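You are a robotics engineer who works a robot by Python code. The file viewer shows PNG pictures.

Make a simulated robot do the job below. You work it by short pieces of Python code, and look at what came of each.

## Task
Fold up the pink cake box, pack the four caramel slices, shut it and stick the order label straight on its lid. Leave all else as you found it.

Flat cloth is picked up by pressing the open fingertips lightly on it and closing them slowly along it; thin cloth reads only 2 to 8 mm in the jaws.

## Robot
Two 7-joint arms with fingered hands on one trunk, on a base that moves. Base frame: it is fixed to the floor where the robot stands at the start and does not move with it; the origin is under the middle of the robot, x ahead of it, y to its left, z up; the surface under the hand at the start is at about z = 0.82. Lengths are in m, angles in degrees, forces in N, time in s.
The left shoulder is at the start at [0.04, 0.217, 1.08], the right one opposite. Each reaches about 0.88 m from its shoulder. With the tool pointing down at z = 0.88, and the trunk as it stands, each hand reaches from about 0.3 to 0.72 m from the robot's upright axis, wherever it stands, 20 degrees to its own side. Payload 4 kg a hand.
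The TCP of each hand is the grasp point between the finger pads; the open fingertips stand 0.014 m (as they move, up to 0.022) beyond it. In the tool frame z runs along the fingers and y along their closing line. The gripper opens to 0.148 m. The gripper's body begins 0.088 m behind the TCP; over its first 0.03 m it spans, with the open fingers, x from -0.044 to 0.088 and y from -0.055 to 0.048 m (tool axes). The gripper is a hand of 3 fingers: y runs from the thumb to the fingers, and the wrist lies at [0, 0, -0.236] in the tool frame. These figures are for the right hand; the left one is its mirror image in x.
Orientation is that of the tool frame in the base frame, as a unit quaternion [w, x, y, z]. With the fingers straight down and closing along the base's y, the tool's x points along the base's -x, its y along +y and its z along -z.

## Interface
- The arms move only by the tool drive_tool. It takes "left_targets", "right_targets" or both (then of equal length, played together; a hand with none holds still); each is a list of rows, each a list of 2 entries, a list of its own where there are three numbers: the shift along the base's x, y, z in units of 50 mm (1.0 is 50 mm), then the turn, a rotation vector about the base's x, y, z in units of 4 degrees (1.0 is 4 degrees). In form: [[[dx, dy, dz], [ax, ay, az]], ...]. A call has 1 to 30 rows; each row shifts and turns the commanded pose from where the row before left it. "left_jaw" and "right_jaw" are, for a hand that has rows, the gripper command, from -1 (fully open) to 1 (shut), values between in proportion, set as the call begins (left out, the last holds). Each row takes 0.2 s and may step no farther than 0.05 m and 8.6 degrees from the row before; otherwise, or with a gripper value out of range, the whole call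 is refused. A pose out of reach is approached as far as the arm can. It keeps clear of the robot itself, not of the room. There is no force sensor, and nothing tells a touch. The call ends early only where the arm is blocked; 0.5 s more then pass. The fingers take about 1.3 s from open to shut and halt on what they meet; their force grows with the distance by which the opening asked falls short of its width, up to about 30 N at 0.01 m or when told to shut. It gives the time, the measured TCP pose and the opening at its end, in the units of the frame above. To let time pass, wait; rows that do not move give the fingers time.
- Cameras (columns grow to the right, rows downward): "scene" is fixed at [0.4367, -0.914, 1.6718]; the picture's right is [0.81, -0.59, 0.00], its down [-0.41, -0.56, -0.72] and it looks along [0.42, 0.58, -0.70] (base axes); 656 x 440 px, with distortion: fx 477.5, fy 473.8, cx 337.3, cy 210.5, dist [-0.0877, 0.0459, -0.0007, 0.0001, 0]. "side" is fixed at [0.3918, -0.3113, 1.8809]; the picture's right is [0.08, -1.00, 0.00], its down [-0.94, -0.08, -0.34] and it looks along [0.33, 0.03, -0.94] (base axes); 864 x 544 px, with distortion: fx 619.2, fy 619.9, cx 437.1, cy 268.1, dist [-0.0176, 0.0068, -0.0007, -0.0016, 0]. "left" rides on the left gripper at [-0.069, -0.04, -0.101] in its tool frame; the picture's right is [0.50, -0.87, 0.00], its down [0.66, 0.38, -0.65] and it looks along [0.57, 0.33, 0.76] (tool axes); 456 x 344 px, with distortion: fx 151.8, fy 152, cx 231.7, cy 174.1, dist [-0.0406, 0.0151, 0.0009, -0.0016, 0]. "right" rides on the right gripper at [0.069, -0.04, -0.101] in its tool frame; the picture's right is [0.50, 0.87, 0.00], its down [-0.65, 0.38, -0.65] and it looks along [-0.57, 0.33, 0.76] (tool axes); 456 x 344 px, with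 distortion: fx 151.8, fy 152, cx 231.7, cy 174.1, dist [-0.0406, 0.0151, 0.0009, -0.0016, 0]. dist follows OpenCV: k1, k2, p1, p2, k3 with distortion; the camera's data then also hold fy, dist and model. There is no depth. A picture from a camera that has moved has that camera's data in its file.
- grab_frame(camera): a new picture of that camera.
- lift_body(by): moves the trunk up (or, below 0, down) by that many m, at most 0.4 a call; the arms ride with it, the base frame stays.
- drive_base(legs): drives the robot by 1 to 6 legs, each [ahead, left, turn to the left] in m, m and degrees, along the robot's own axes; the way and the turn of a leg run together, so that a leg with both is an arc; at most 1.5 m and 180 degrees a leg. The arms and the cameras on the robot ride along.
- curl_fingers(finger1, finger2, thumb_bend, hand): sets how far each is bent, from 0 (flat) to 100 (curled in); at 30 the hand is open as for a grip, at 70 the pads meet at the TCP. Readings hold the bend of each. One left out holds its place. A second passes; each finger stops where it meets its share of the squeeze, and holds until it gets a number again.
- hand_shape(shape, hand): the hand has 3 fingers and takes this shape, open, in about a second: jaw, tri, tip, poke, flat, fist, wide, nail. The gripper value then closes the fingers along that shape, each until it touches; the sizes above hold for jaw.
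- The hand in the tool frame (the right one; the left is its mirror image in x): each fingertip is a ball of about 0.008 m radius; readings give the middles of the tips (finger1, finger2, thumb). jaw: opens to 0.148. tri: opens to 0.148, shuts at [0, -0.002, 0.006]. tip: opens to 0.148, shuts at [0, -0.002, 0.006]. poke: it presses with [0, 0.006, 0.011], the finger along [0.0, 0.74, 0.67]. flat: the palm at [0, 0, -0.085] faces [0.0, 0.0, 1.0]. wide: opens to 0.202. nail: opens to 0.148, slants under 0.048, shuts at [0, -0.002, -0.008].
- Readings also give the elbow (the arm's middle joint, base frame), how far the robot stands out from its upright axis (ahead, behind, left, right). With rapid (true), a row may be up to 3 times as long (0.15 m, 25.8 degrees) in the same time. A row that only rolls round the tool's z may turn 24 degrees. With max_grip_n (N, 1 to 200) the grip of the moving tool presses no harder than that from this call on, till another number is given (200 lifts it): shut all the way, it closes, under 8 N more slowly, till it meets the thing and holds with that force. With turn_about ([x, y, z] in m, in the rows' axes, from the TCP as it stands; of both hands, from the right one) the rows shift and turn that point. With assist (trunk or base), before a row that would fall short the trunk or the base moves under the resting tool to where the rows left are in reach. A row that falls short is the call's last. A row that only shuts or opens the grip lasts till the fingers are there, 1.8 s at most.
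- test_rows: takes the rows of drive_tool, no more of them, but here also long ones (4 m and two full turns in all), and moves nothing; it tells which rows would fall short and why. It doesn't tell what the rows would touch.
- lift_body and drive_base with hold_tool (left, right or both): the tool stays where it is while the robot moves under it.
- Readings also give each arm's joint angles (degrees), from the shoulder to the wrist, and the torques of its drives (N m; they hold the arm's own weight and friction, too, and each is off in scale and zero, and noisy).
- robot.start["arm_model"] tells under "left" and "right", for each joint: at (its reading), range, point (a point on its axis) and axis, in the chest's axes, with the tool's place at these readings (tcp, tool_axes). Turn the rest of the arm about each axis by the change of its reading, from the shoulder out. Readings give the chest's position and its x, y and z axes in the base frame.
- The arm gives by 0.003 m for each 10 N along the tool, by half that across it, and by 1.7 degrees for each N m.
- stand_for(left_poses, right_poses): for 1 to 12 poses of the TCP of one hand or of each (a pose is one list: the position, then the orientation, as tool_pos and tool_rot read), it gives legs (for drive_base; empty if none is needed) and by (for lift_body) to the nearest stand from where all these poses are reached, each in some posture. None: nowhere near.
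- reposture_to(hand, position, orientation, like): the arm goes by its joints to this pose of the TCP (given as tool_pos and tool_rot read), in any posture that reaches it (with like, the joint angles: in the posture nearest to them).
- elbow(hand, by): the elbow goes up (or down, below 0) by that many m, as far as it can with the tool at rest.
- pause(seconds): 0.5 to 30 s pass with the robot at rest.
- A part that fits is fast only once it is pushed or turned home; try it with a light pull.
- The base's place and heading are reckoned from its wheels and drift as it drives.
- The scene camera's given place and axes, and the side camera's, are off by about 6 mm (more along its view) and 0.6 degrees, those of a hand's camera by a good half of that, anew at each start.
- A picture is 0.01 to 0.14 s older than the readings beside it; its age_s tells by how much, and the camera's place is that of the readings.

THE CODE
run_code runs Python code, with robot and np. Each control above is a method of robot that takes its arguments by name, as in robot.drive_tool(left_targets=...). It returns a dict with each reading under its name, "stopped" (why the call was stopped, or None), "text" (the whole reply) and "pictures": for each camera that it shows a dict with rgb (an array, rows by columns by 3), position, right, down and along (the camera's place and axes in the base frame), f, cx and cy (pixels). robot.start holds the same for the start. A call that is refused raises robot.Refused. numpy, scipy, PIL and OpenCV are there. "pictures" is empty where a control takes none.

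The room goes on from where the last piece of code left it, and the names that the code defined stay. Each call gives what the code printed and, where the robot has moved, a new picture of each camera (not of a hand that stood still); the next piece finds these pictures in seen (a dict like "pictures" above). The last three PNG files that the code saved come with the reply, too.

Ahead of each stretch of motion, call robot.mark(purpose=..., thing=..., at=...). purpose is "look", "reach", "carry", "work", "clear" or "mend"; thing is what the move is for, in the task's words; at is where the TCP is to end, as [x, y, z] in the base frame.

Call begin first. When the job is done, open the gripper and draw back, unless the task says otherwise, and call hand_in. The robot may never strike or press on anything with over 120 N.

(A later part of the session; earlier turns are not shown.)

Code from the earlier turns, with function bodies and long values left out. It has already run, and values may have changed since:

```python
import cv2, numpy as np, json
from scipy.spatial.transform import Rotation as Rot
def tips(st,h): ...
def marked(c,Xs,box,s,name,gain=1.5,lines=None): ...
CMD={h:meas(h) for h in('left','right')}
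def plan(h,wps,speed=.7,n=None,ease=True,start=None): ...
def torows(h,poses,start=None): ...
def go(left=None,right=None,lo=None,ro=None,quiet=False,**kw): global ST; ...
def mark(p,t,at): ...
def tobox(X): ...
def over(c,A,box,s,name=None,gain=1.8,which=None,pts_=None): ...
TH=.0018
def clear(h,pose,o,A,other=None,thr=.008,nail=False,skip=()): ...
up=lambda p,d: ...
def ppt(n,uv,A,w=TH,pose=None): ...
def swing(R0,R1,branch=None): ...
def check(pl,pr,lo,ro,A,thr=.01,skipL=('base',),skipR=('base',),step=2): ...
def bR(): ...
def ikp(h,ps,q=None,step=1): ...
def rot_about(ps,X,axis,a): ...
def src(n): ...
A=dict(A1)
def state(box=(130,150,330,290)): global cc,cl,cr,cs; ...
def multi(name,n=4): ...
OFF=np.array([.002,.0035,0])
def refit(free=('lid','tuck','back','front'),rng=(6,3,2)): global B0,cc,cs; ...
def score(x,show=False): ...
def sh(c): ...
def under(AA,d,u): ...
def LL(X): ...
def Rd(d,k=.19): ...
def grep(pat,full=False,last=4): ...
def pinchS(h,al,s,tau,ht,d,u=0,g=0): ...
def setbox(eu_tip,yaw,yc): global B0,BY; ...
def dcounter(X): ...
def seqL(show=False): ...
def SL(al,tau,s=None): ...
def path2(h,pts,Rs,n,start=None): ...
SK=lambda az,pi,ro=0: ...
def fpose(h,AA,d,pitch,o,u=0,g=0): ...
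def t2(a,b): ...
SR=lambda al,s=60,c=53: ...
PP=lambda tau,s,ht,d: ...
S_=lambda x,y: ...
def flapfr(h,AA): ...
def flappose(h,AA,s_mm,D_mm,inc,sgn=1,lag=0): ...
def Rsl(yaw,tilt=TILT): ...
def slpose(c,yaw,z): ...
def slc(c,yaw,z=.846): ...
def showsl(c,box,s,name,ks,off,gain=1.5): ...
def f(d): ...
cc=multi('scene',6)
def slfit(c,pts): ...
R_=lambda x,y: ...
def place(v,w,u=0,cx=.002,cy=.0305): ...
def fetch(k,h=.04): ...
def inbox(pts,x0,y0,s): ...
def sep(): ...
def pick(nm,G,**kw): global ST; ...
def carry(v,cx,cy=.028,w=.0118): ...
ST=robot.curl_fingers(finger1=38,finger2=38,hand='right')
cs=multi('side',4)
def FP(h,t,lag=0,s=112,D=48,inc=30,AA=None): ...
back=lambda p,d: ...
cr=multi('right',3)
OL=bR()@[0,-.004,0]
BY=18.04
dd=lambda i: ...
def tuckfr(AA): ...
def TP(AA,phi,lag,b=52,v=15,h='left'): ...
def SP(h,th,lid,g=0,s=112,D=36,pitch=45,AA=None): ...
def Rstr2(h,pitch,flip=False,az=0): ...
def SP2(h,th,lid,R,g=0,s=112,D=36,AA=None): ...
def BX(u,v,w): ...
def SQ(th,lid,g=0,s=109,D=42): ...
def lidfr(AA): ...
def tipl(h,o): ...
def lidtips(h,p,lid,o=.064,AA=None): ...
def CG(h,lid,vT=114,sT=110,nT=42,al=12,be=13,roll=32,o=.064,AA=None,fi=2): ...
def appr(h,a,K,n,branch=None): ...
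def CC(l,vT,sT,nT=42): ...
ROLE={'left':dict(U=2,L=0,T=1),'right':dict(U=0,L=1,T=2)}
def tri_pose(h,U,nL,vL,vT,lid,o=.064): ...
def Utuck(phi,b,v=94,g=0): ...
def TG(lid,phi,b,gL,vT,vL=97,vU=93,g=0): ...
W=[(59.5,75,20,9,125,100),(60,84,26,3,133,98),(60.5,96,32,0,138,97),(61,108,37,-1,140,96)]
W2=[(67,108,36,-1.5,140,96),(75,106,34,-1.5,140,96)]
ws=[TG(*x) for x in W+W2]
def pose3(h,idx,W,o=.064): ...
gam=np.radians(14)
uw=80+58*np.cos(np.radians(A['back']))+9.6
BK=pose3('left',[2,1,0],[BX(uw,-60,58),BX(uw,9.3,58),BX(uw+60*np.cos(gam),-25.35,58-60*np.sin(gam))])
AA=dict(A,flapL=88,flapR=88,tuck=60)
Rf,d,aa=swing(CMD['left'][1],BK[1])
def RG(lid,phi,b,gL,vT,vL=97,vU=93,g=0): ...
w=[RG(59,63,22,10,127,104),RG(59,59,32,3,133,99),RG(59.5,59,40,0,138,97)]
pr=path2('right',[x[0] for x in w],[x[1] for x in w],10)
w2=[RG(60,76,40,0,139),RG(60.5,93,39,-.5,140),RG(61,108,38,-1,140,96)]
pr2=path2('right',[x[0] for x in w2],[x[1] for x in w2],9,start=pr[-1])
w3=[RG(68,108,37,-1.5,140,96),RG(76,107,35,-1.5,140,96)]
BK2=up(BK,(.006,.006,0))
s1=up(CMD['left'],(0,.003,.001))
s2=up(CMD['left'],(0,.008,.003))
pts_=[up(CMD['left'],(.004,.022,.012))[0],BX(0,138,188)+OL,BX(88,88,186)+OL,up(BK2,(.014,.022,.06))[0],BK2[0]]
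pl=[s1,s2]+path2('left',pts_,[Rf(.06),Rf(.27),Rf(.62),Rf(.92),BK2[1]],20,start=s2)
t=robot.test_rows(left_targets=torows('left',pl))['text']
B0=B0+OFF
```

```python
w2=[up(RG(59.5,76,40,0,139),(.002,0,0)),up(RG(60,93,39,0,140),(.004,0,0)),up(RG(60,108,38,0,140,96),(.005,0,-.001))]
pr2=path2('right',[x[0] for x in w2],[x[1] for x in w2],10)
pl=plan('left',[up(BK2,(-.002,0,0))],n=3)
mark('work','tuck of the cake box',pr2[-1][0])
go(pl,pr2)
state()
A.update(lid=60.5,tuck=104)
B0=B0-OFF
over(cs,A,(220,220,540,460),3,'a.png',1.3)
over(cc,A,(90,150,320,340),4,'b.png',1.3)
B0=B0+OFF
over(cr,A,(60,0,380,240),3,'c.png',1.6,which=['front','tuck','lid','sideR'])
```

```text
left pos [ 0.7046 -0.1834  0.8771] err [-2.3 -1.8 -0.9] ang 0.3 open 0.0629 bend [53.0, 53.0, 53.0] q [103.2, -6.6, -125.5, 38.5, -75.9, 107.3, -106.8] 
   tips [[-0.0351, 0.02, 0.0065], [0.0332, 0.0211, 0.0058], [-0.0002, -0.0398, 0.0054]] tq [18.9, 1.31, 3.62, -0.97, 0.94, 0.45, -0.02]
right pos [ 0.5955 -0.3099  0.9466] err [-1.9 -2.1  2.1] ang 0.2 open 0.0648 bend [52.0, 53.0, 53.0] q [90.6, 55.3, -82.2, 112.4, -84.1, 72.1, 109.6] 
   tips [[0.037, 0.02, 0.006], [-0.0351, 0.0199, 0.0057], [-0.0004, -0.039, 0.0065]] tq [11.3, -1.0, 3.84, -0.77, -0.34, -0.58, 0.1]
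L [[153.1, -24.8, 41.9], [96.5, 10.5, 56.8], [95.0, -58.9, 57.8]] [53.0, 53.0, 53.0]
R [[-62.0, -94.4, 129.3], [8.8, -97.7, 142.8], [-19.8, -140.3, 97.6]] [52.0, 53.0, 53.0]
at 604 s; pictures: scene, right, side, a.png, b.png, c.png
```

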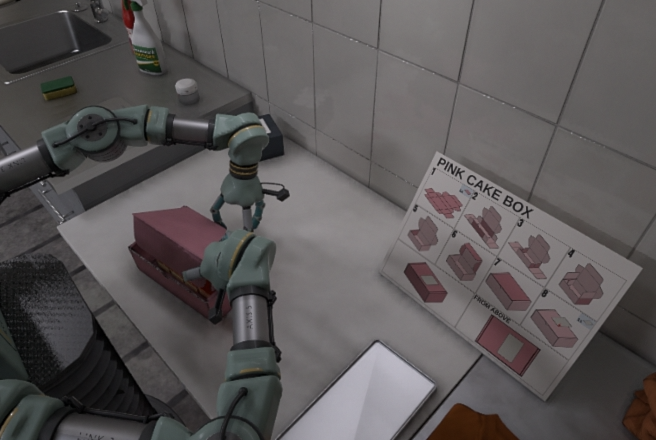

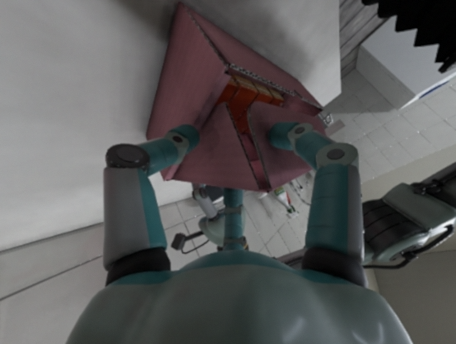

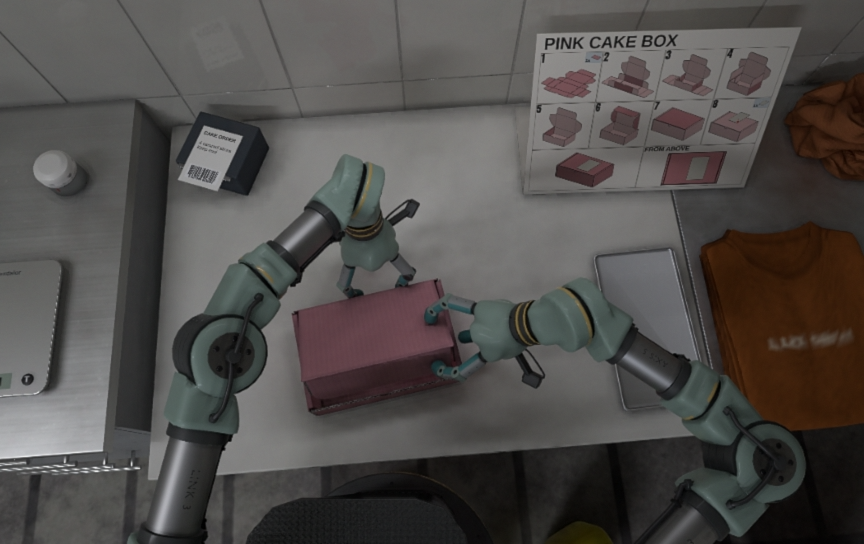

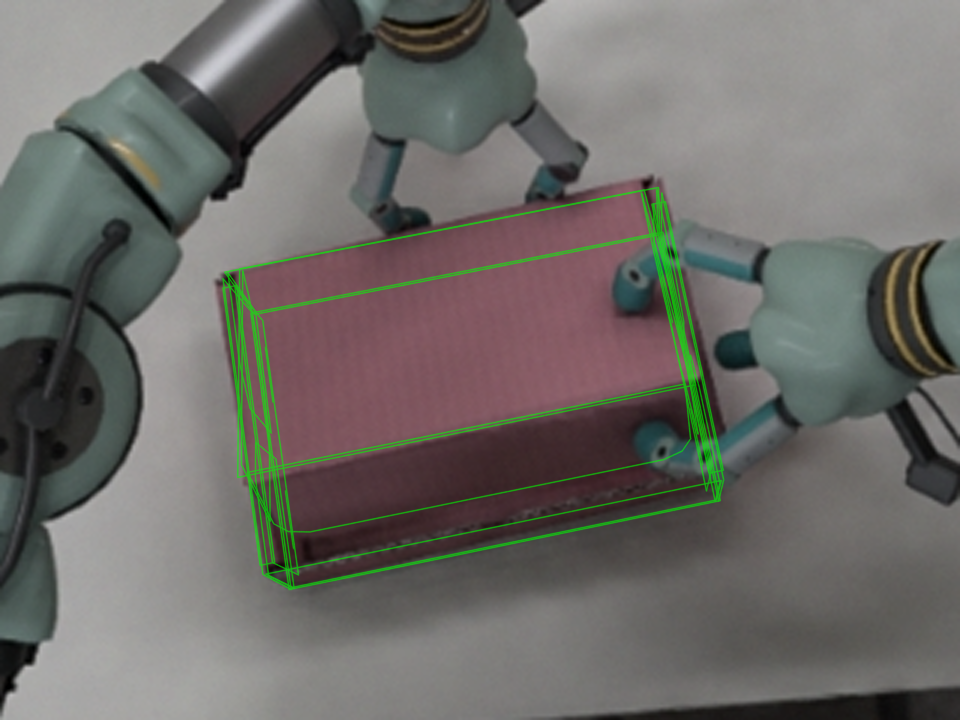

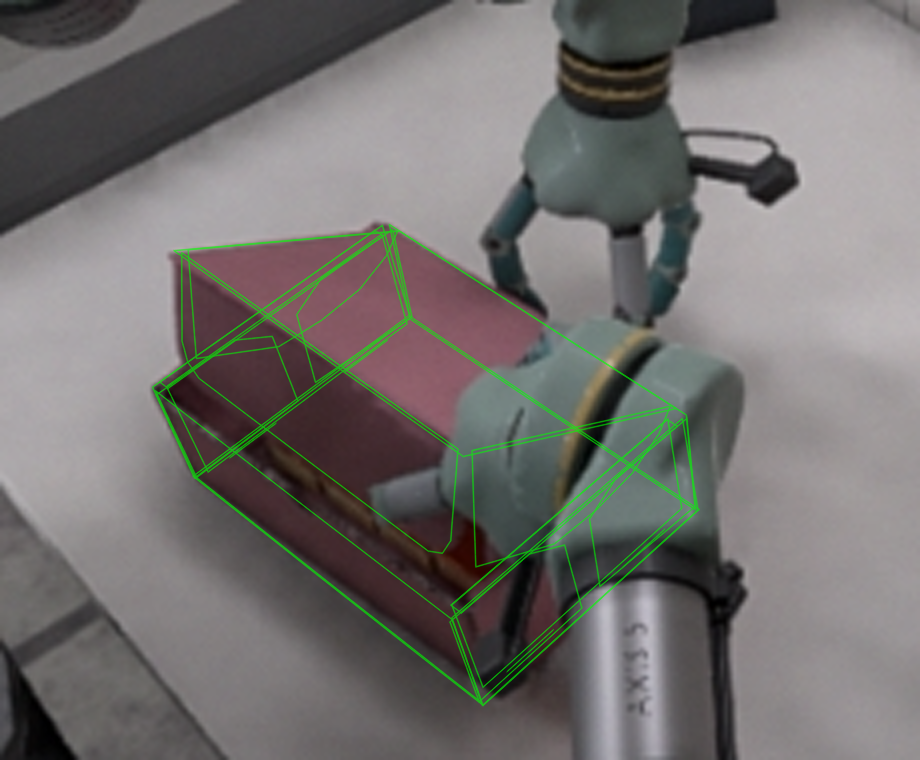

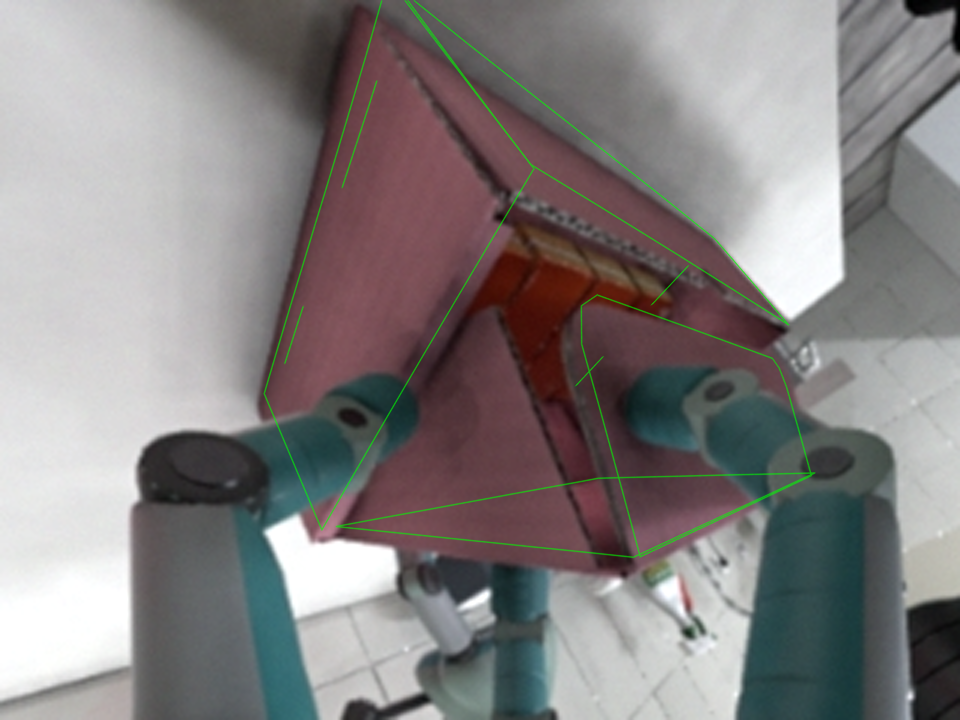

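```python
Bsave=(B0.copy(),BY,dict(A))
B0=B0+bR()@np.array([.003,.002,0]); BY=BY+1.3; A['lid']=61.5
refit(free=('lid','tuck'),rng=(3,2,1.5))
print(A,B0,BY)
B0=B0-OFF
over(cs,A,(270,260,490,430),4,'a.png',1.5)
over(cc,A,(110,190,260,330),6,'b.png',1.5)
B0=B0+OFF
marked(cs,None,(280,340,480,430),5,'c.png',2.4)
print('tuck tip',(tobox(ppt('tuck',[(381,0)],A,TH/2))*1000).round(0), (tobox(tips(ST,'right'))*1000).round(1))
```

```text
fit 535 rms 0.79 [  0.5878  -0.194   18.129   61.7901 101.2993] ('lid', 'tuck')
{'front': 89.5, 'back': np.float64(86.40813088585496), 'lid': np.float64(61.79005966752648), 'flapR': 88, 'tuck': np.float64(101.29932960287572), 'earBR': 90, 'earFR': 90, 'sideR': 90, 'stripR': 90, 'inR': 90, 'earBL': 90, 'flapL': 88, 'earFL': 90, 'sideL': 90, 'stripL': 90, 'inL': 90} [ 0.58976412 -0.19048529  0.819     ] 18.128980672723664
tuck tip [-70.   0.  92.] [[ -68.2  -93.6  129.3]
 [   2.4  -99.   142.8]
 [ -27.5 -140.7   97.6]]
at 604 s; pictures: a.png, b.png, c.png
```

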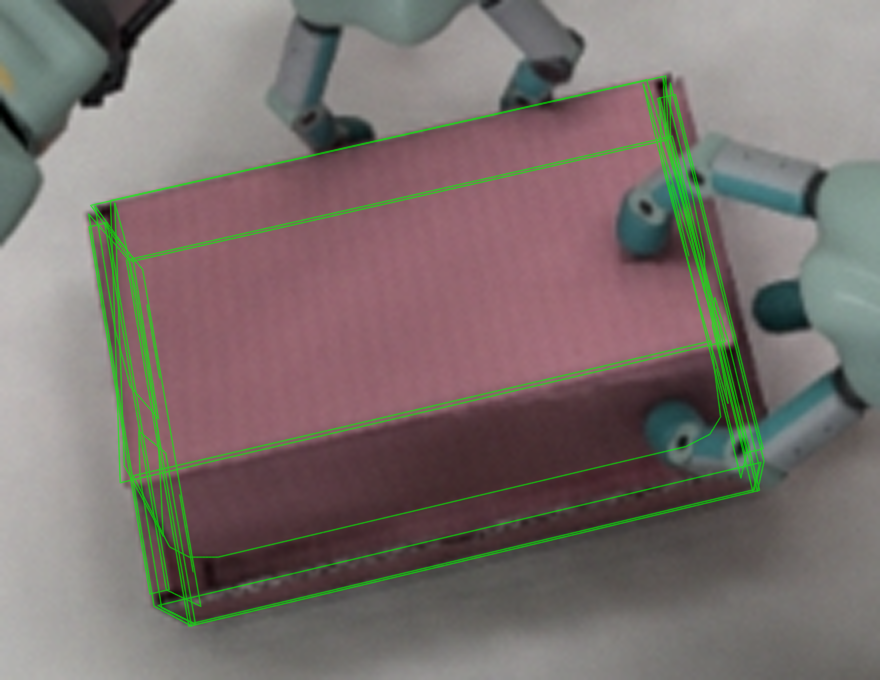

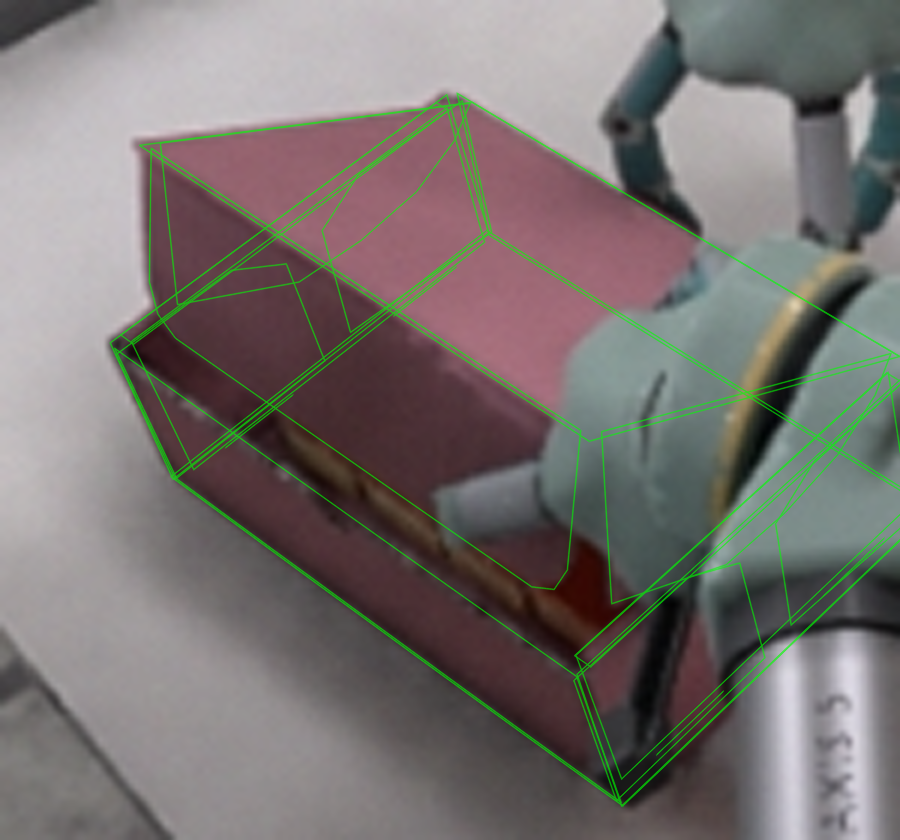

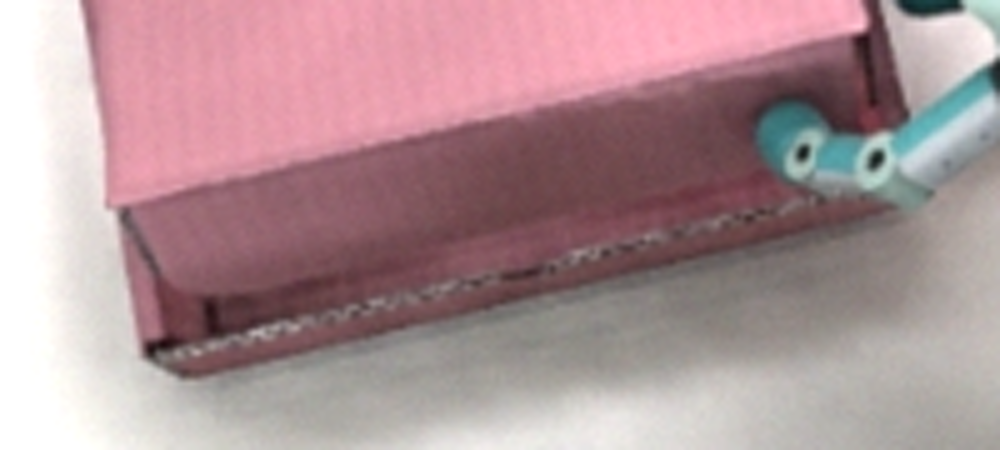

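```python
H,S,N=lidfr(A); axv=-bR()[:,1]
p0=CMD['right']
print((tobox(rot_about(p0,H,axv,10)[0])-tobox(p0[0]))*1000)
w=[rot_about(up(p0,(.002,0,0)),H,axv,3),rot_about(up(p0,(.0025,0,0)),H,axv,8),rot_about(up(p0,(.001,0,0)),H,axv,14.5)]
pr=path2('right',[x[0] for x in w],[x[1] for x in w],8)
print(clear('right',pr[-1],.064,dict(A,lid=76,tuck=103),None,.012))
mark('work','lid and tuck of the cake box',pr[-1][0])
go(None,pr)
state()
A.update(lid=76,tuck=103)
B0=B0-OFF
over(cs,A,(270,260,490,430),4,'a.png',1.5)
over(cc,A,(110,190,260,330),6,'b.png',1.5)
B0=B0+OFF
marked(cr,None,(100,0,360,220),4,'c.png',1.6);
```

```text
[ -6.56047464   0.         -20.54053616]
front:f0d 7 | lid:f1d 2 | tuck:f0d -3 | earFR:f2d 11 | sideR:f2d 9 | flapR:f1d 8
right pos [ 0.5873 -0.3104  0.9153] err [-3.1 -0.3  0.6] ang 0.6 open 0.0641 bend [53.0, 52.0, 53.0] q [84.3, 62.0, -83.3, 123.3, -92.3, 53.8, 112.6] 
   tips [[0.0336, 0.0184, 0.0056], [-0.0351, 0.0199, 0.0057], [-0.0004, -0.039, 0.0065]] tq [9.46, 1.03, 3.84, -0.05, -0.13, -0.56, -0.01]
L [[148.7, -29.4, 43.1], [91.0, 7.8, 58.1], [89.6, -61.6, 59.0]] [53.0, 52.0, 53.0]
R [[-72.2, -93.4, 89.6], [-10.5, -96.9, 119.7], [-27.9, -138.4, 68.2]] [53.0, 52.0, 53.0]
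at 606 s; pictures: scene, right, side, a.png, b.png, c.png
```

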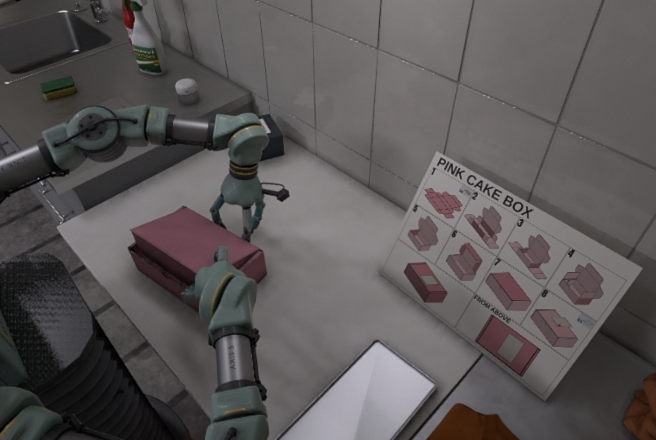

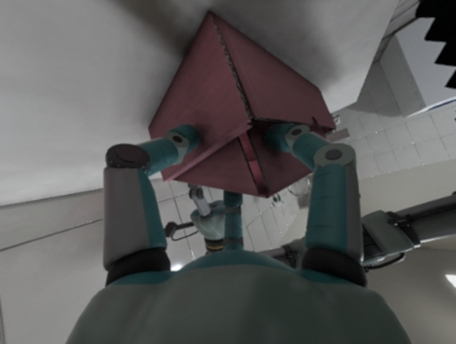

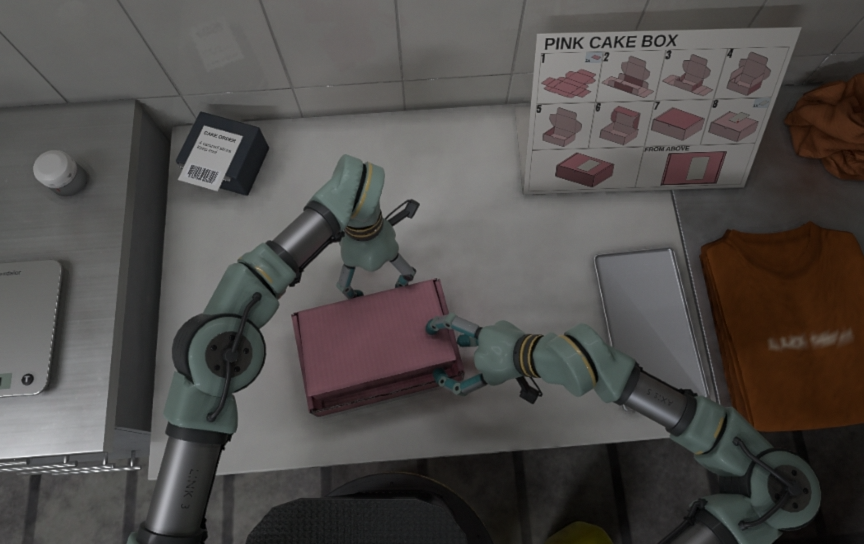

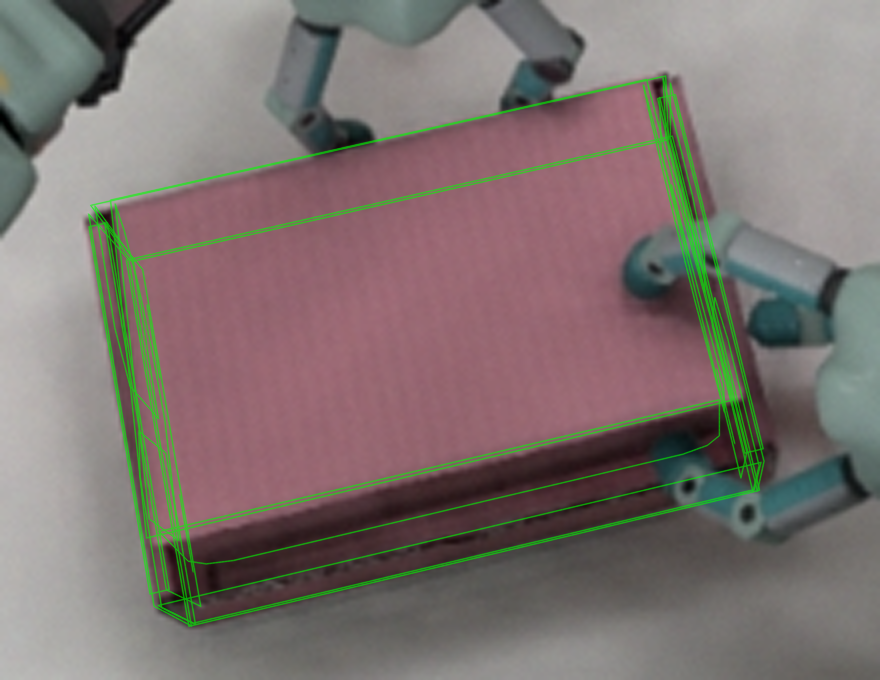

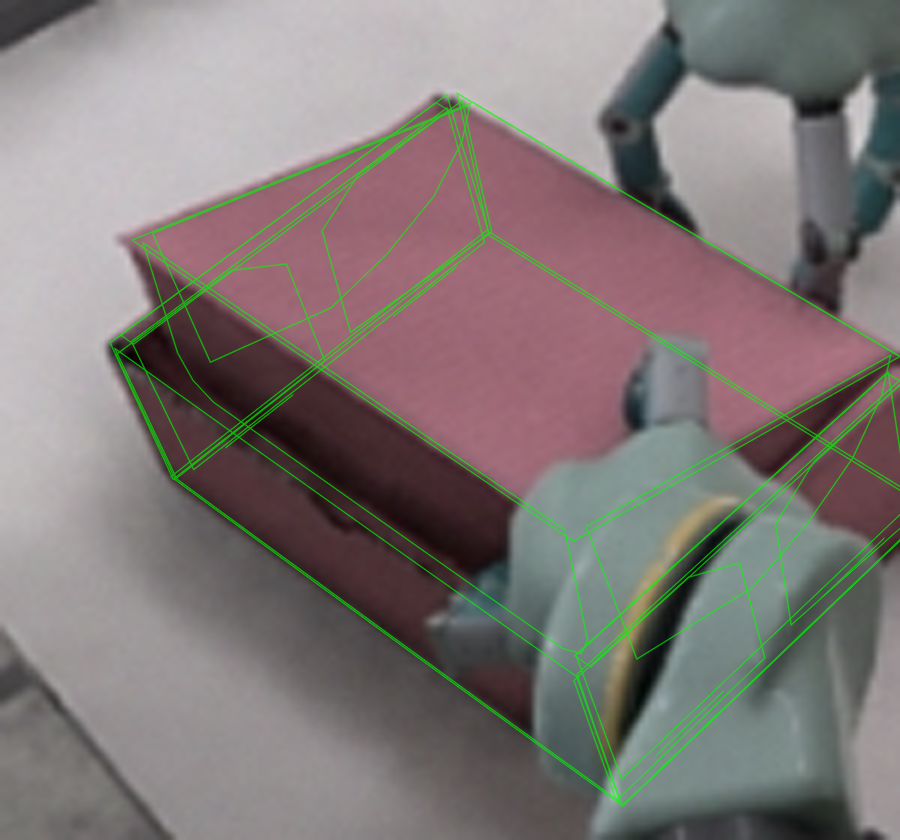

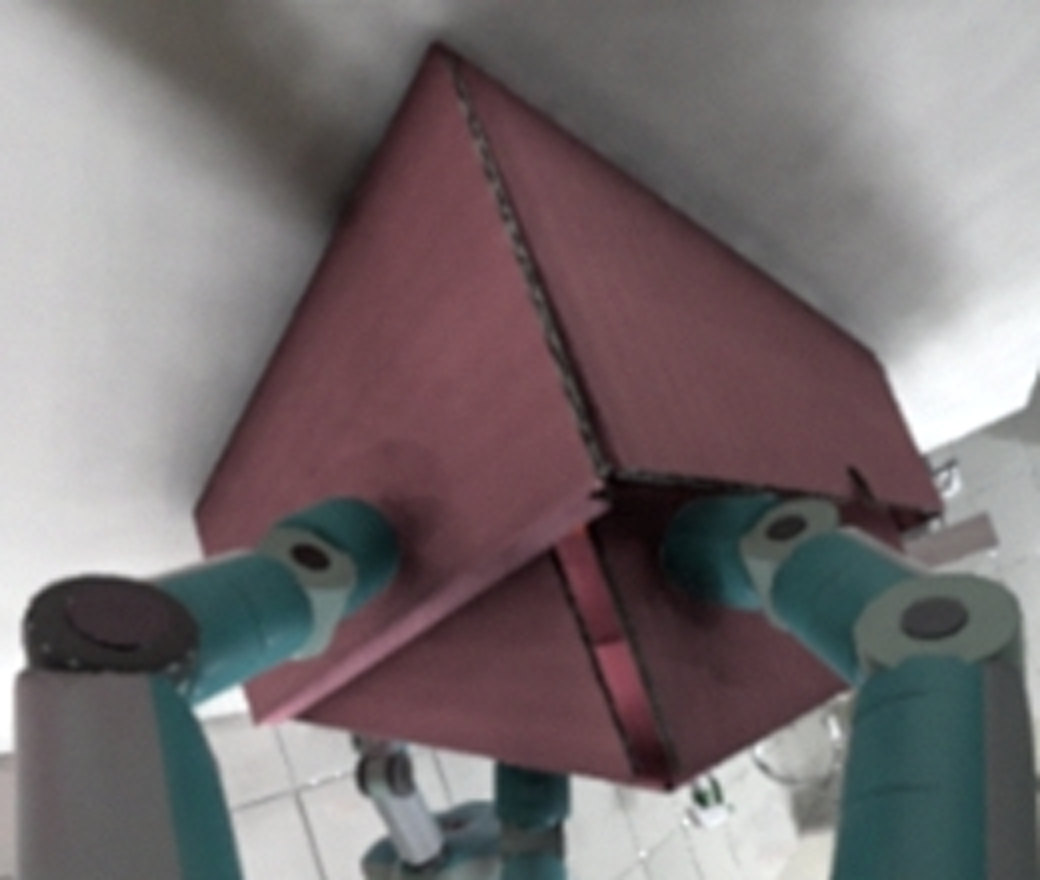

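```python
A.update(lid=77.5)
p0=CMD['right']; Lp=p0[0]+p0[1]@tipl('right',.064)[1]
print(tobox(Lp)*1000)
def RP(a,du,dw): return up(rot_about(p0,Lp,axv,-a),(du/1000,0,dw/1000))
w=[RP(9,-3,1.5),RP(22,-4,0),RP(33,-5,-10),RP(36,-7,-26),RP(36,-7,-36)]
pr=path2('right',[x[0] for x in w],[x[1] for x in w],16)
for i,p in enumerate(pr):
    T=tobox(p[0]+tipl('right',.064)@p[1].T)*1000; l=90+3.6-np.degrees(np.arctan2(T[1,2]-9.5-77,84.9-T[1,0]))
    l=max(l,77.5); print(i,T.round(0).tolist(),round(l,1),clear('right',p,.064,dict(A,lid=l,tuck=min(100,100-(l-77.5)*.9)),None,.005))
print(robot.test_rows(right_targets=torows('right',pr))['text'])
```

```text
[ -7.66968261 -97.35602387 118.53708733]
0 [[-72.0, -92.0, 91.0], [-8.0, -97.0, 119.0], [-28.0, -140.0, 68.0]] 77.5 lid:f1d 5 | tuck:f0d -3
1 [[-73.0, -92.0, 94.0], [-9.0, -97.0, 119.0], [-30.0, -140.0, 69.0]] 77.5 lid:f1d 5 | tuck:f0d -1
2 [[-75.0, -92.0, 97.0], [-10.0, -97.0, 120.0], [-33.0, -140.0, 71.0]] 77.5 lid:f1d 5 | tuck:f0d 1
3 [[-77.0, -92.0, 100.0], [-11.0, -97.0, 120.0], [-35.0, -140.0, 72.0]] 77.5 lid:f1d 5 | tuck:f0d 3
4 [[-78.0, -92.0, 103.0], [-11.0, -97.0, 120.0], [-38.0, -140.0, 73.0]] 77.5 lid:f1d 5 | tuck:f0d 4
5 [[-79.0, -92.0, 106.0], [-11.0, -97.0, 120.0], [-40.0, -140.0, 75.0]] 77.5 
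6 [[-80.0, -92.0, 110.0], [-11.0, -97.0, 120.0], [-43.0, -140.0, 76.0]] 77.5 lid:f1d 5
7 [[-80.0, -92.0, 113.0], [-12.0, -97.0, 120.0], [-45.0, -140.0, 77.0]] 77.5 lid:f1d 4
8 [[-81.0, -92.0, 115.0], [-12.0, -97.0, 118.0], [-48.0, -140.0, 78.0]] 77.5 lid:f1d 3
9 [[-81.0, -92.0, 116.0], [-12.0, -97.0, 116.0], [-50.0, -140.0, 77.0]] 77.5 lid:f1d 1
10 [[-81.0, -92.0, 117.0], [-12.0, -97.0, 114.0], [-52.0, -140.0, 77.0]] 78.0 lid:f1d -1
11 [[-81.0, -92.0, 118.0], [-12.0, -97.0, 111.0], [-54.0, -140.0, 76.0]] 79.5 lid:f1d -1
12 [[-81.0, -92.0, 118.0], [-13.0, -97.0, 108.0], [-56.0, -140.0, 75.0]] 81.4 lid:f1d -1
13 [[-82.0, -92.0, 110.0], [-14.0, -97.0, 98.0], [-58.0, -140.0, 67.0]] 86.9 lid:f1d -0
14 [[-83.0, -92.0, 103.0], [-15.0, -97.0, 89.0], [-59.0, -140.0, 59.0]] 91.9 lid:f1d -0
15 [[-83.0, -92.0, 95.0], [-15.0, -97.0, 83.0], [-59.0, -140.0, 52.0]] 95.9 lid:f1d -0
every row is in reach
right fingertips at the last pose, as now bent (base frame): [[0.54, -0.305, 0.915], [0.606, -0.288, 0.903], [0.576, -0.343, 0.872]]
at 606 s; pictures: scene, side
```

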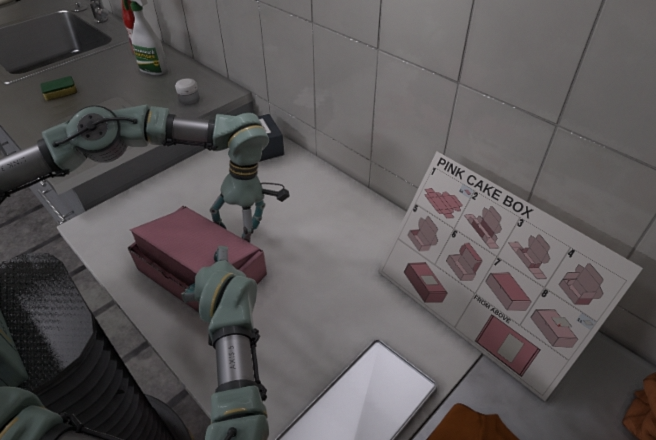

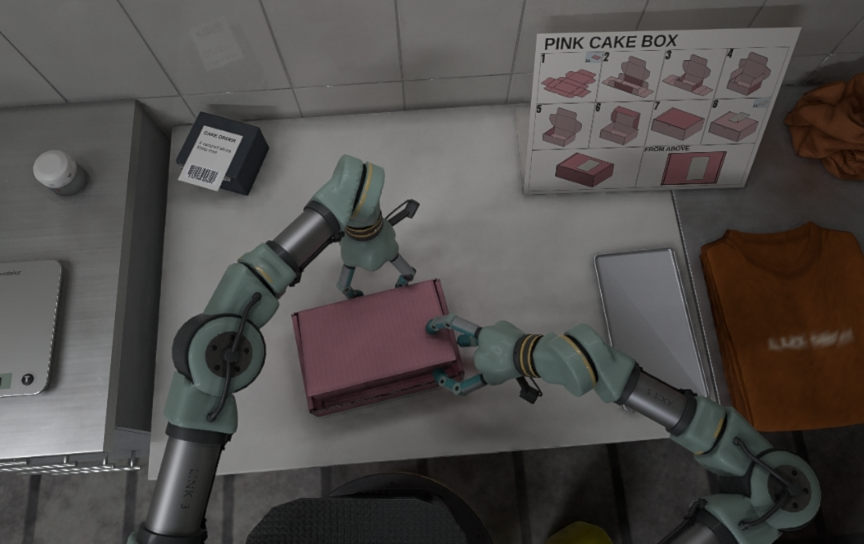

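```python
w=[RP(9,-3,1),RP(22,-4,-1),RP(32,-5,-10),RP(35,-7,-25),RP(35,-7,-34)]
pr=path2('right',[x[0] for x in w],[x[1] for x in w],17)+[w[-1]]
mark('work','cake box lid',pr[-1][0])
go(None,pr)
state()
A.update(lid=93.6,tuck=86)
B0=B0-OFF
over(cs,A,(270,260,490,430),4,'a.png',1.5)
over(cc,A,(110,190,280,340),6,'b.png',1.5)
B0=B0+OFF
marked(cr,None,(100,0,360,220),4,'c.png',1.6);
```

```text
right pos [ 0.5751 -0.3157  0.9043] err [-1.1 -0.9  2.9] ang 0.7 open 0.0631 bend [53.0, 54.0, 53.0] q [89.4, 50.7, -87.8, 103.9, -79.0, 83.7, 107.4] 
   tips [[0.0342, 0.0196, 0.0058], [-0.0314, 0.0198, 0.0061], [-0.0004, -0.039, 0.0065]] tq [9.86, -0.41, 2.73, 1.33, 0.01, 0.05, 0.25]
L [[148.1, -29.5, 43.4], [90.4, 7.6, 58.5], [89.0, -61.9, 59.2]] [53.0, 53.0, 53.0]
R [[-83.9, -93.3, 98.7], [-19.3, -97.7, 88.2], [-59.1, -139.8, 55.6]] [53.0, 54.0, 53.0]
at 611 s; pictures: scene, right, side, a.png, b.png, c.png
```

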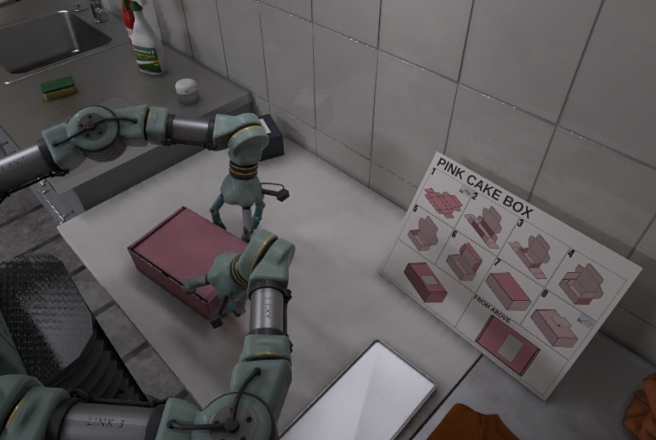

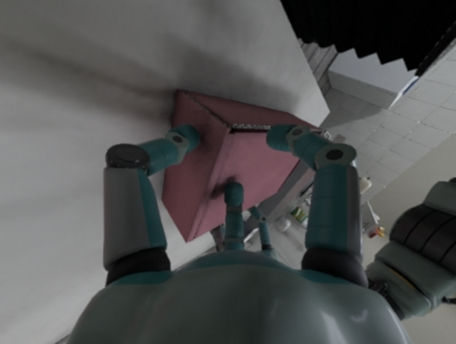

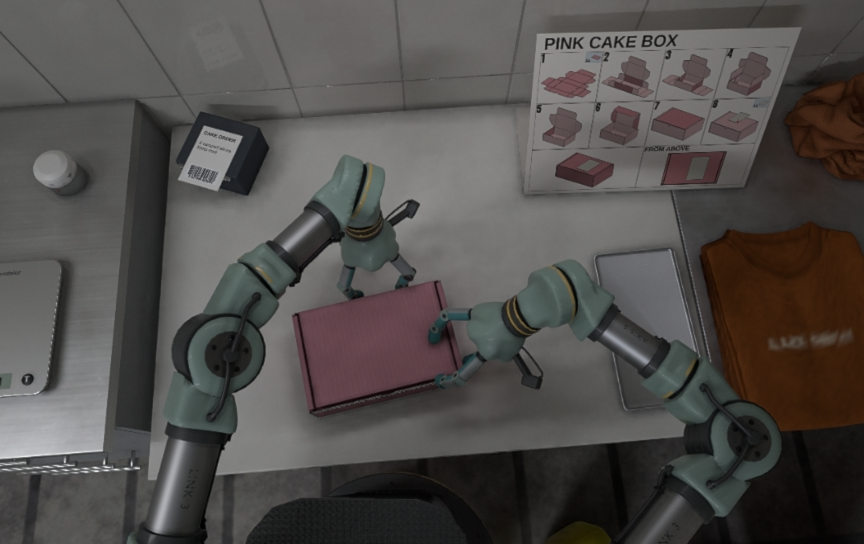

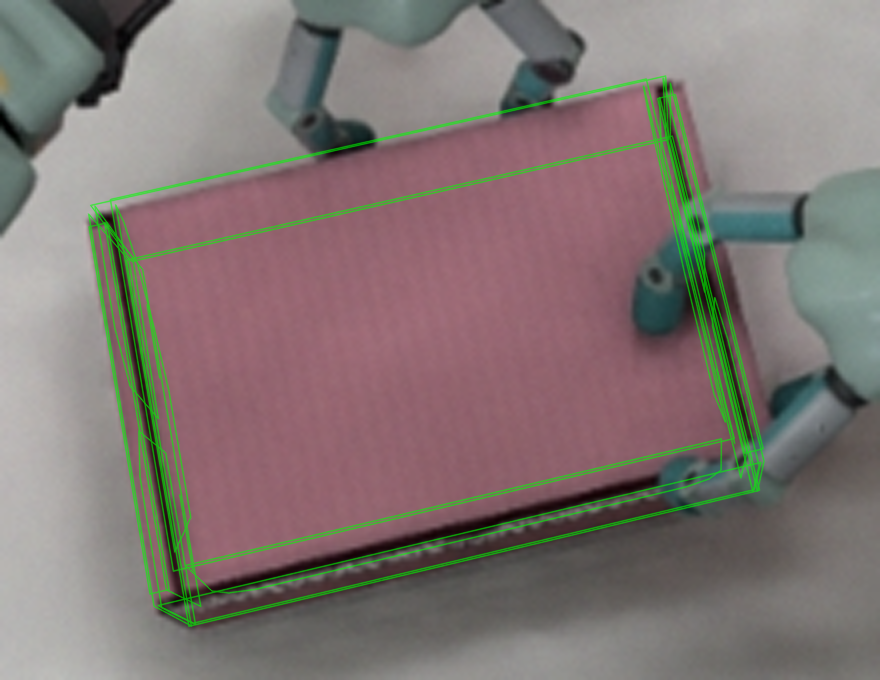

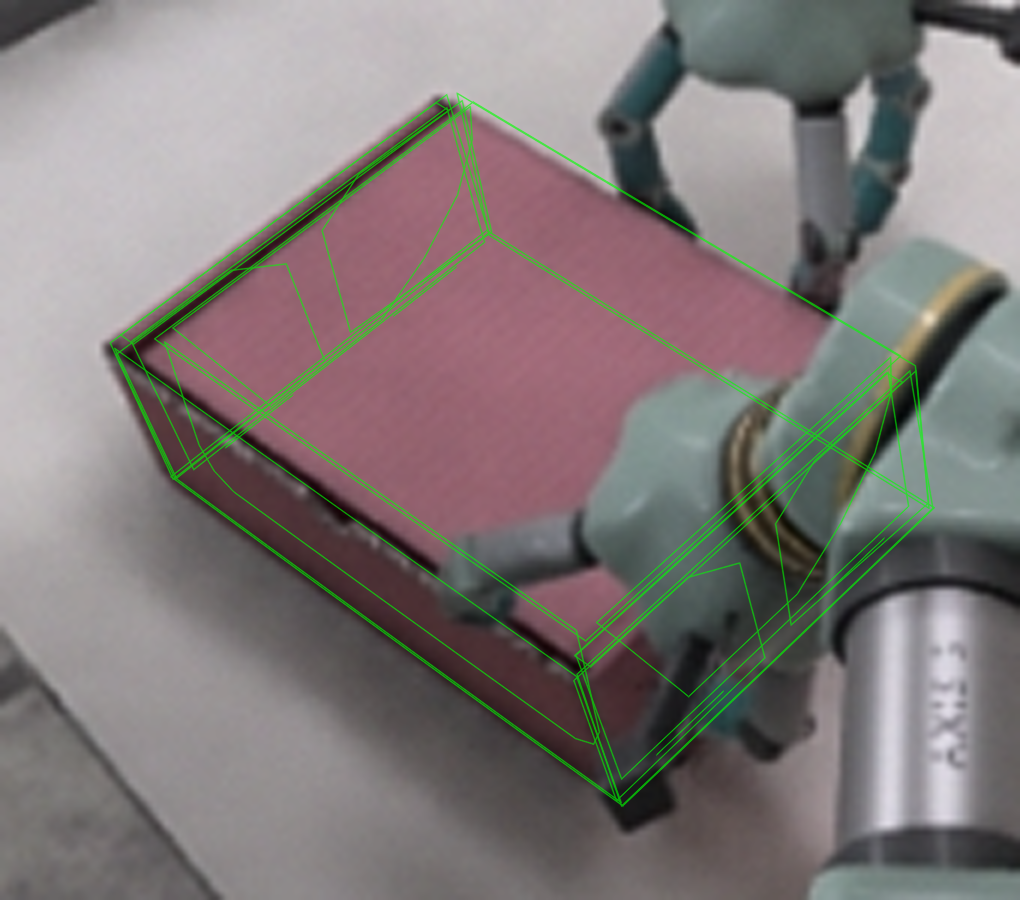

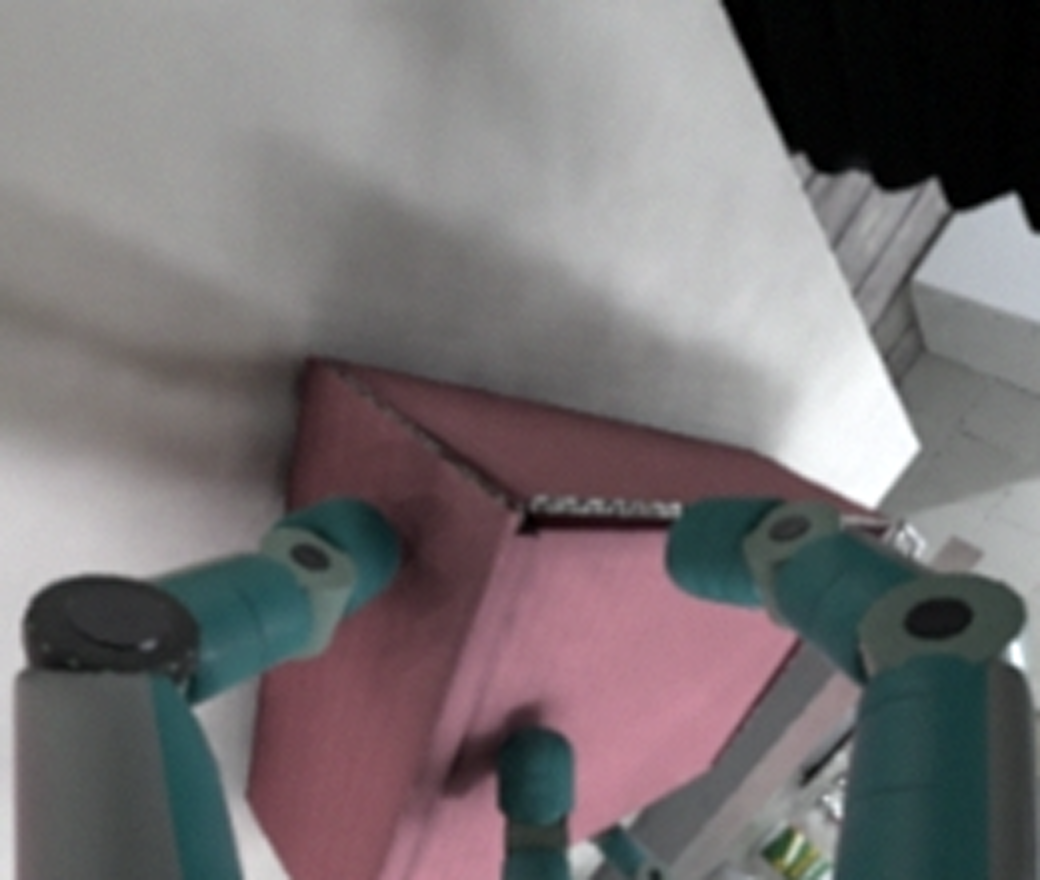

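```python
ms=multi('side',6); mc=multi('scene',6)
marked(ms,None,(165,100,285,210),8,'a.png',1.7); marked(mc,None,(212,105,296,172),12,'b.png',1.7)
marked(ms,None,(640,90,790,195),7,'c.png',1.5);
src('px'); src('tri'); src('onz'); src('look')
```

```text
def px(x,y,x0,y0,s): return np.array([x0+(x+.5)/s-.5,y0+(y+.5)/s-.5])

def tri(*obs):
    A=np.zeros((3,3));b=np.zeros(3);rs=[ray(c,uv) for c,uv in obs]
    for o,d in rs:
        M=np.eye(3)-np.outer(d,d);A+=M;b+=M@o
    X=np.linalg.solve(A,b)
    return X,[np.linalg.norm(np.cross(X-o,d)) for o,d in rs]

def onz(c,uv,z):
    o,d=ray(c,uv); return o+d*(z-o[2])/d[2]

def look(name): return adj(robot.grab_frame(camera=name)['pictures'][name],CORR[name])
at 611 s; pictures: a.png, b.png, c.png
```

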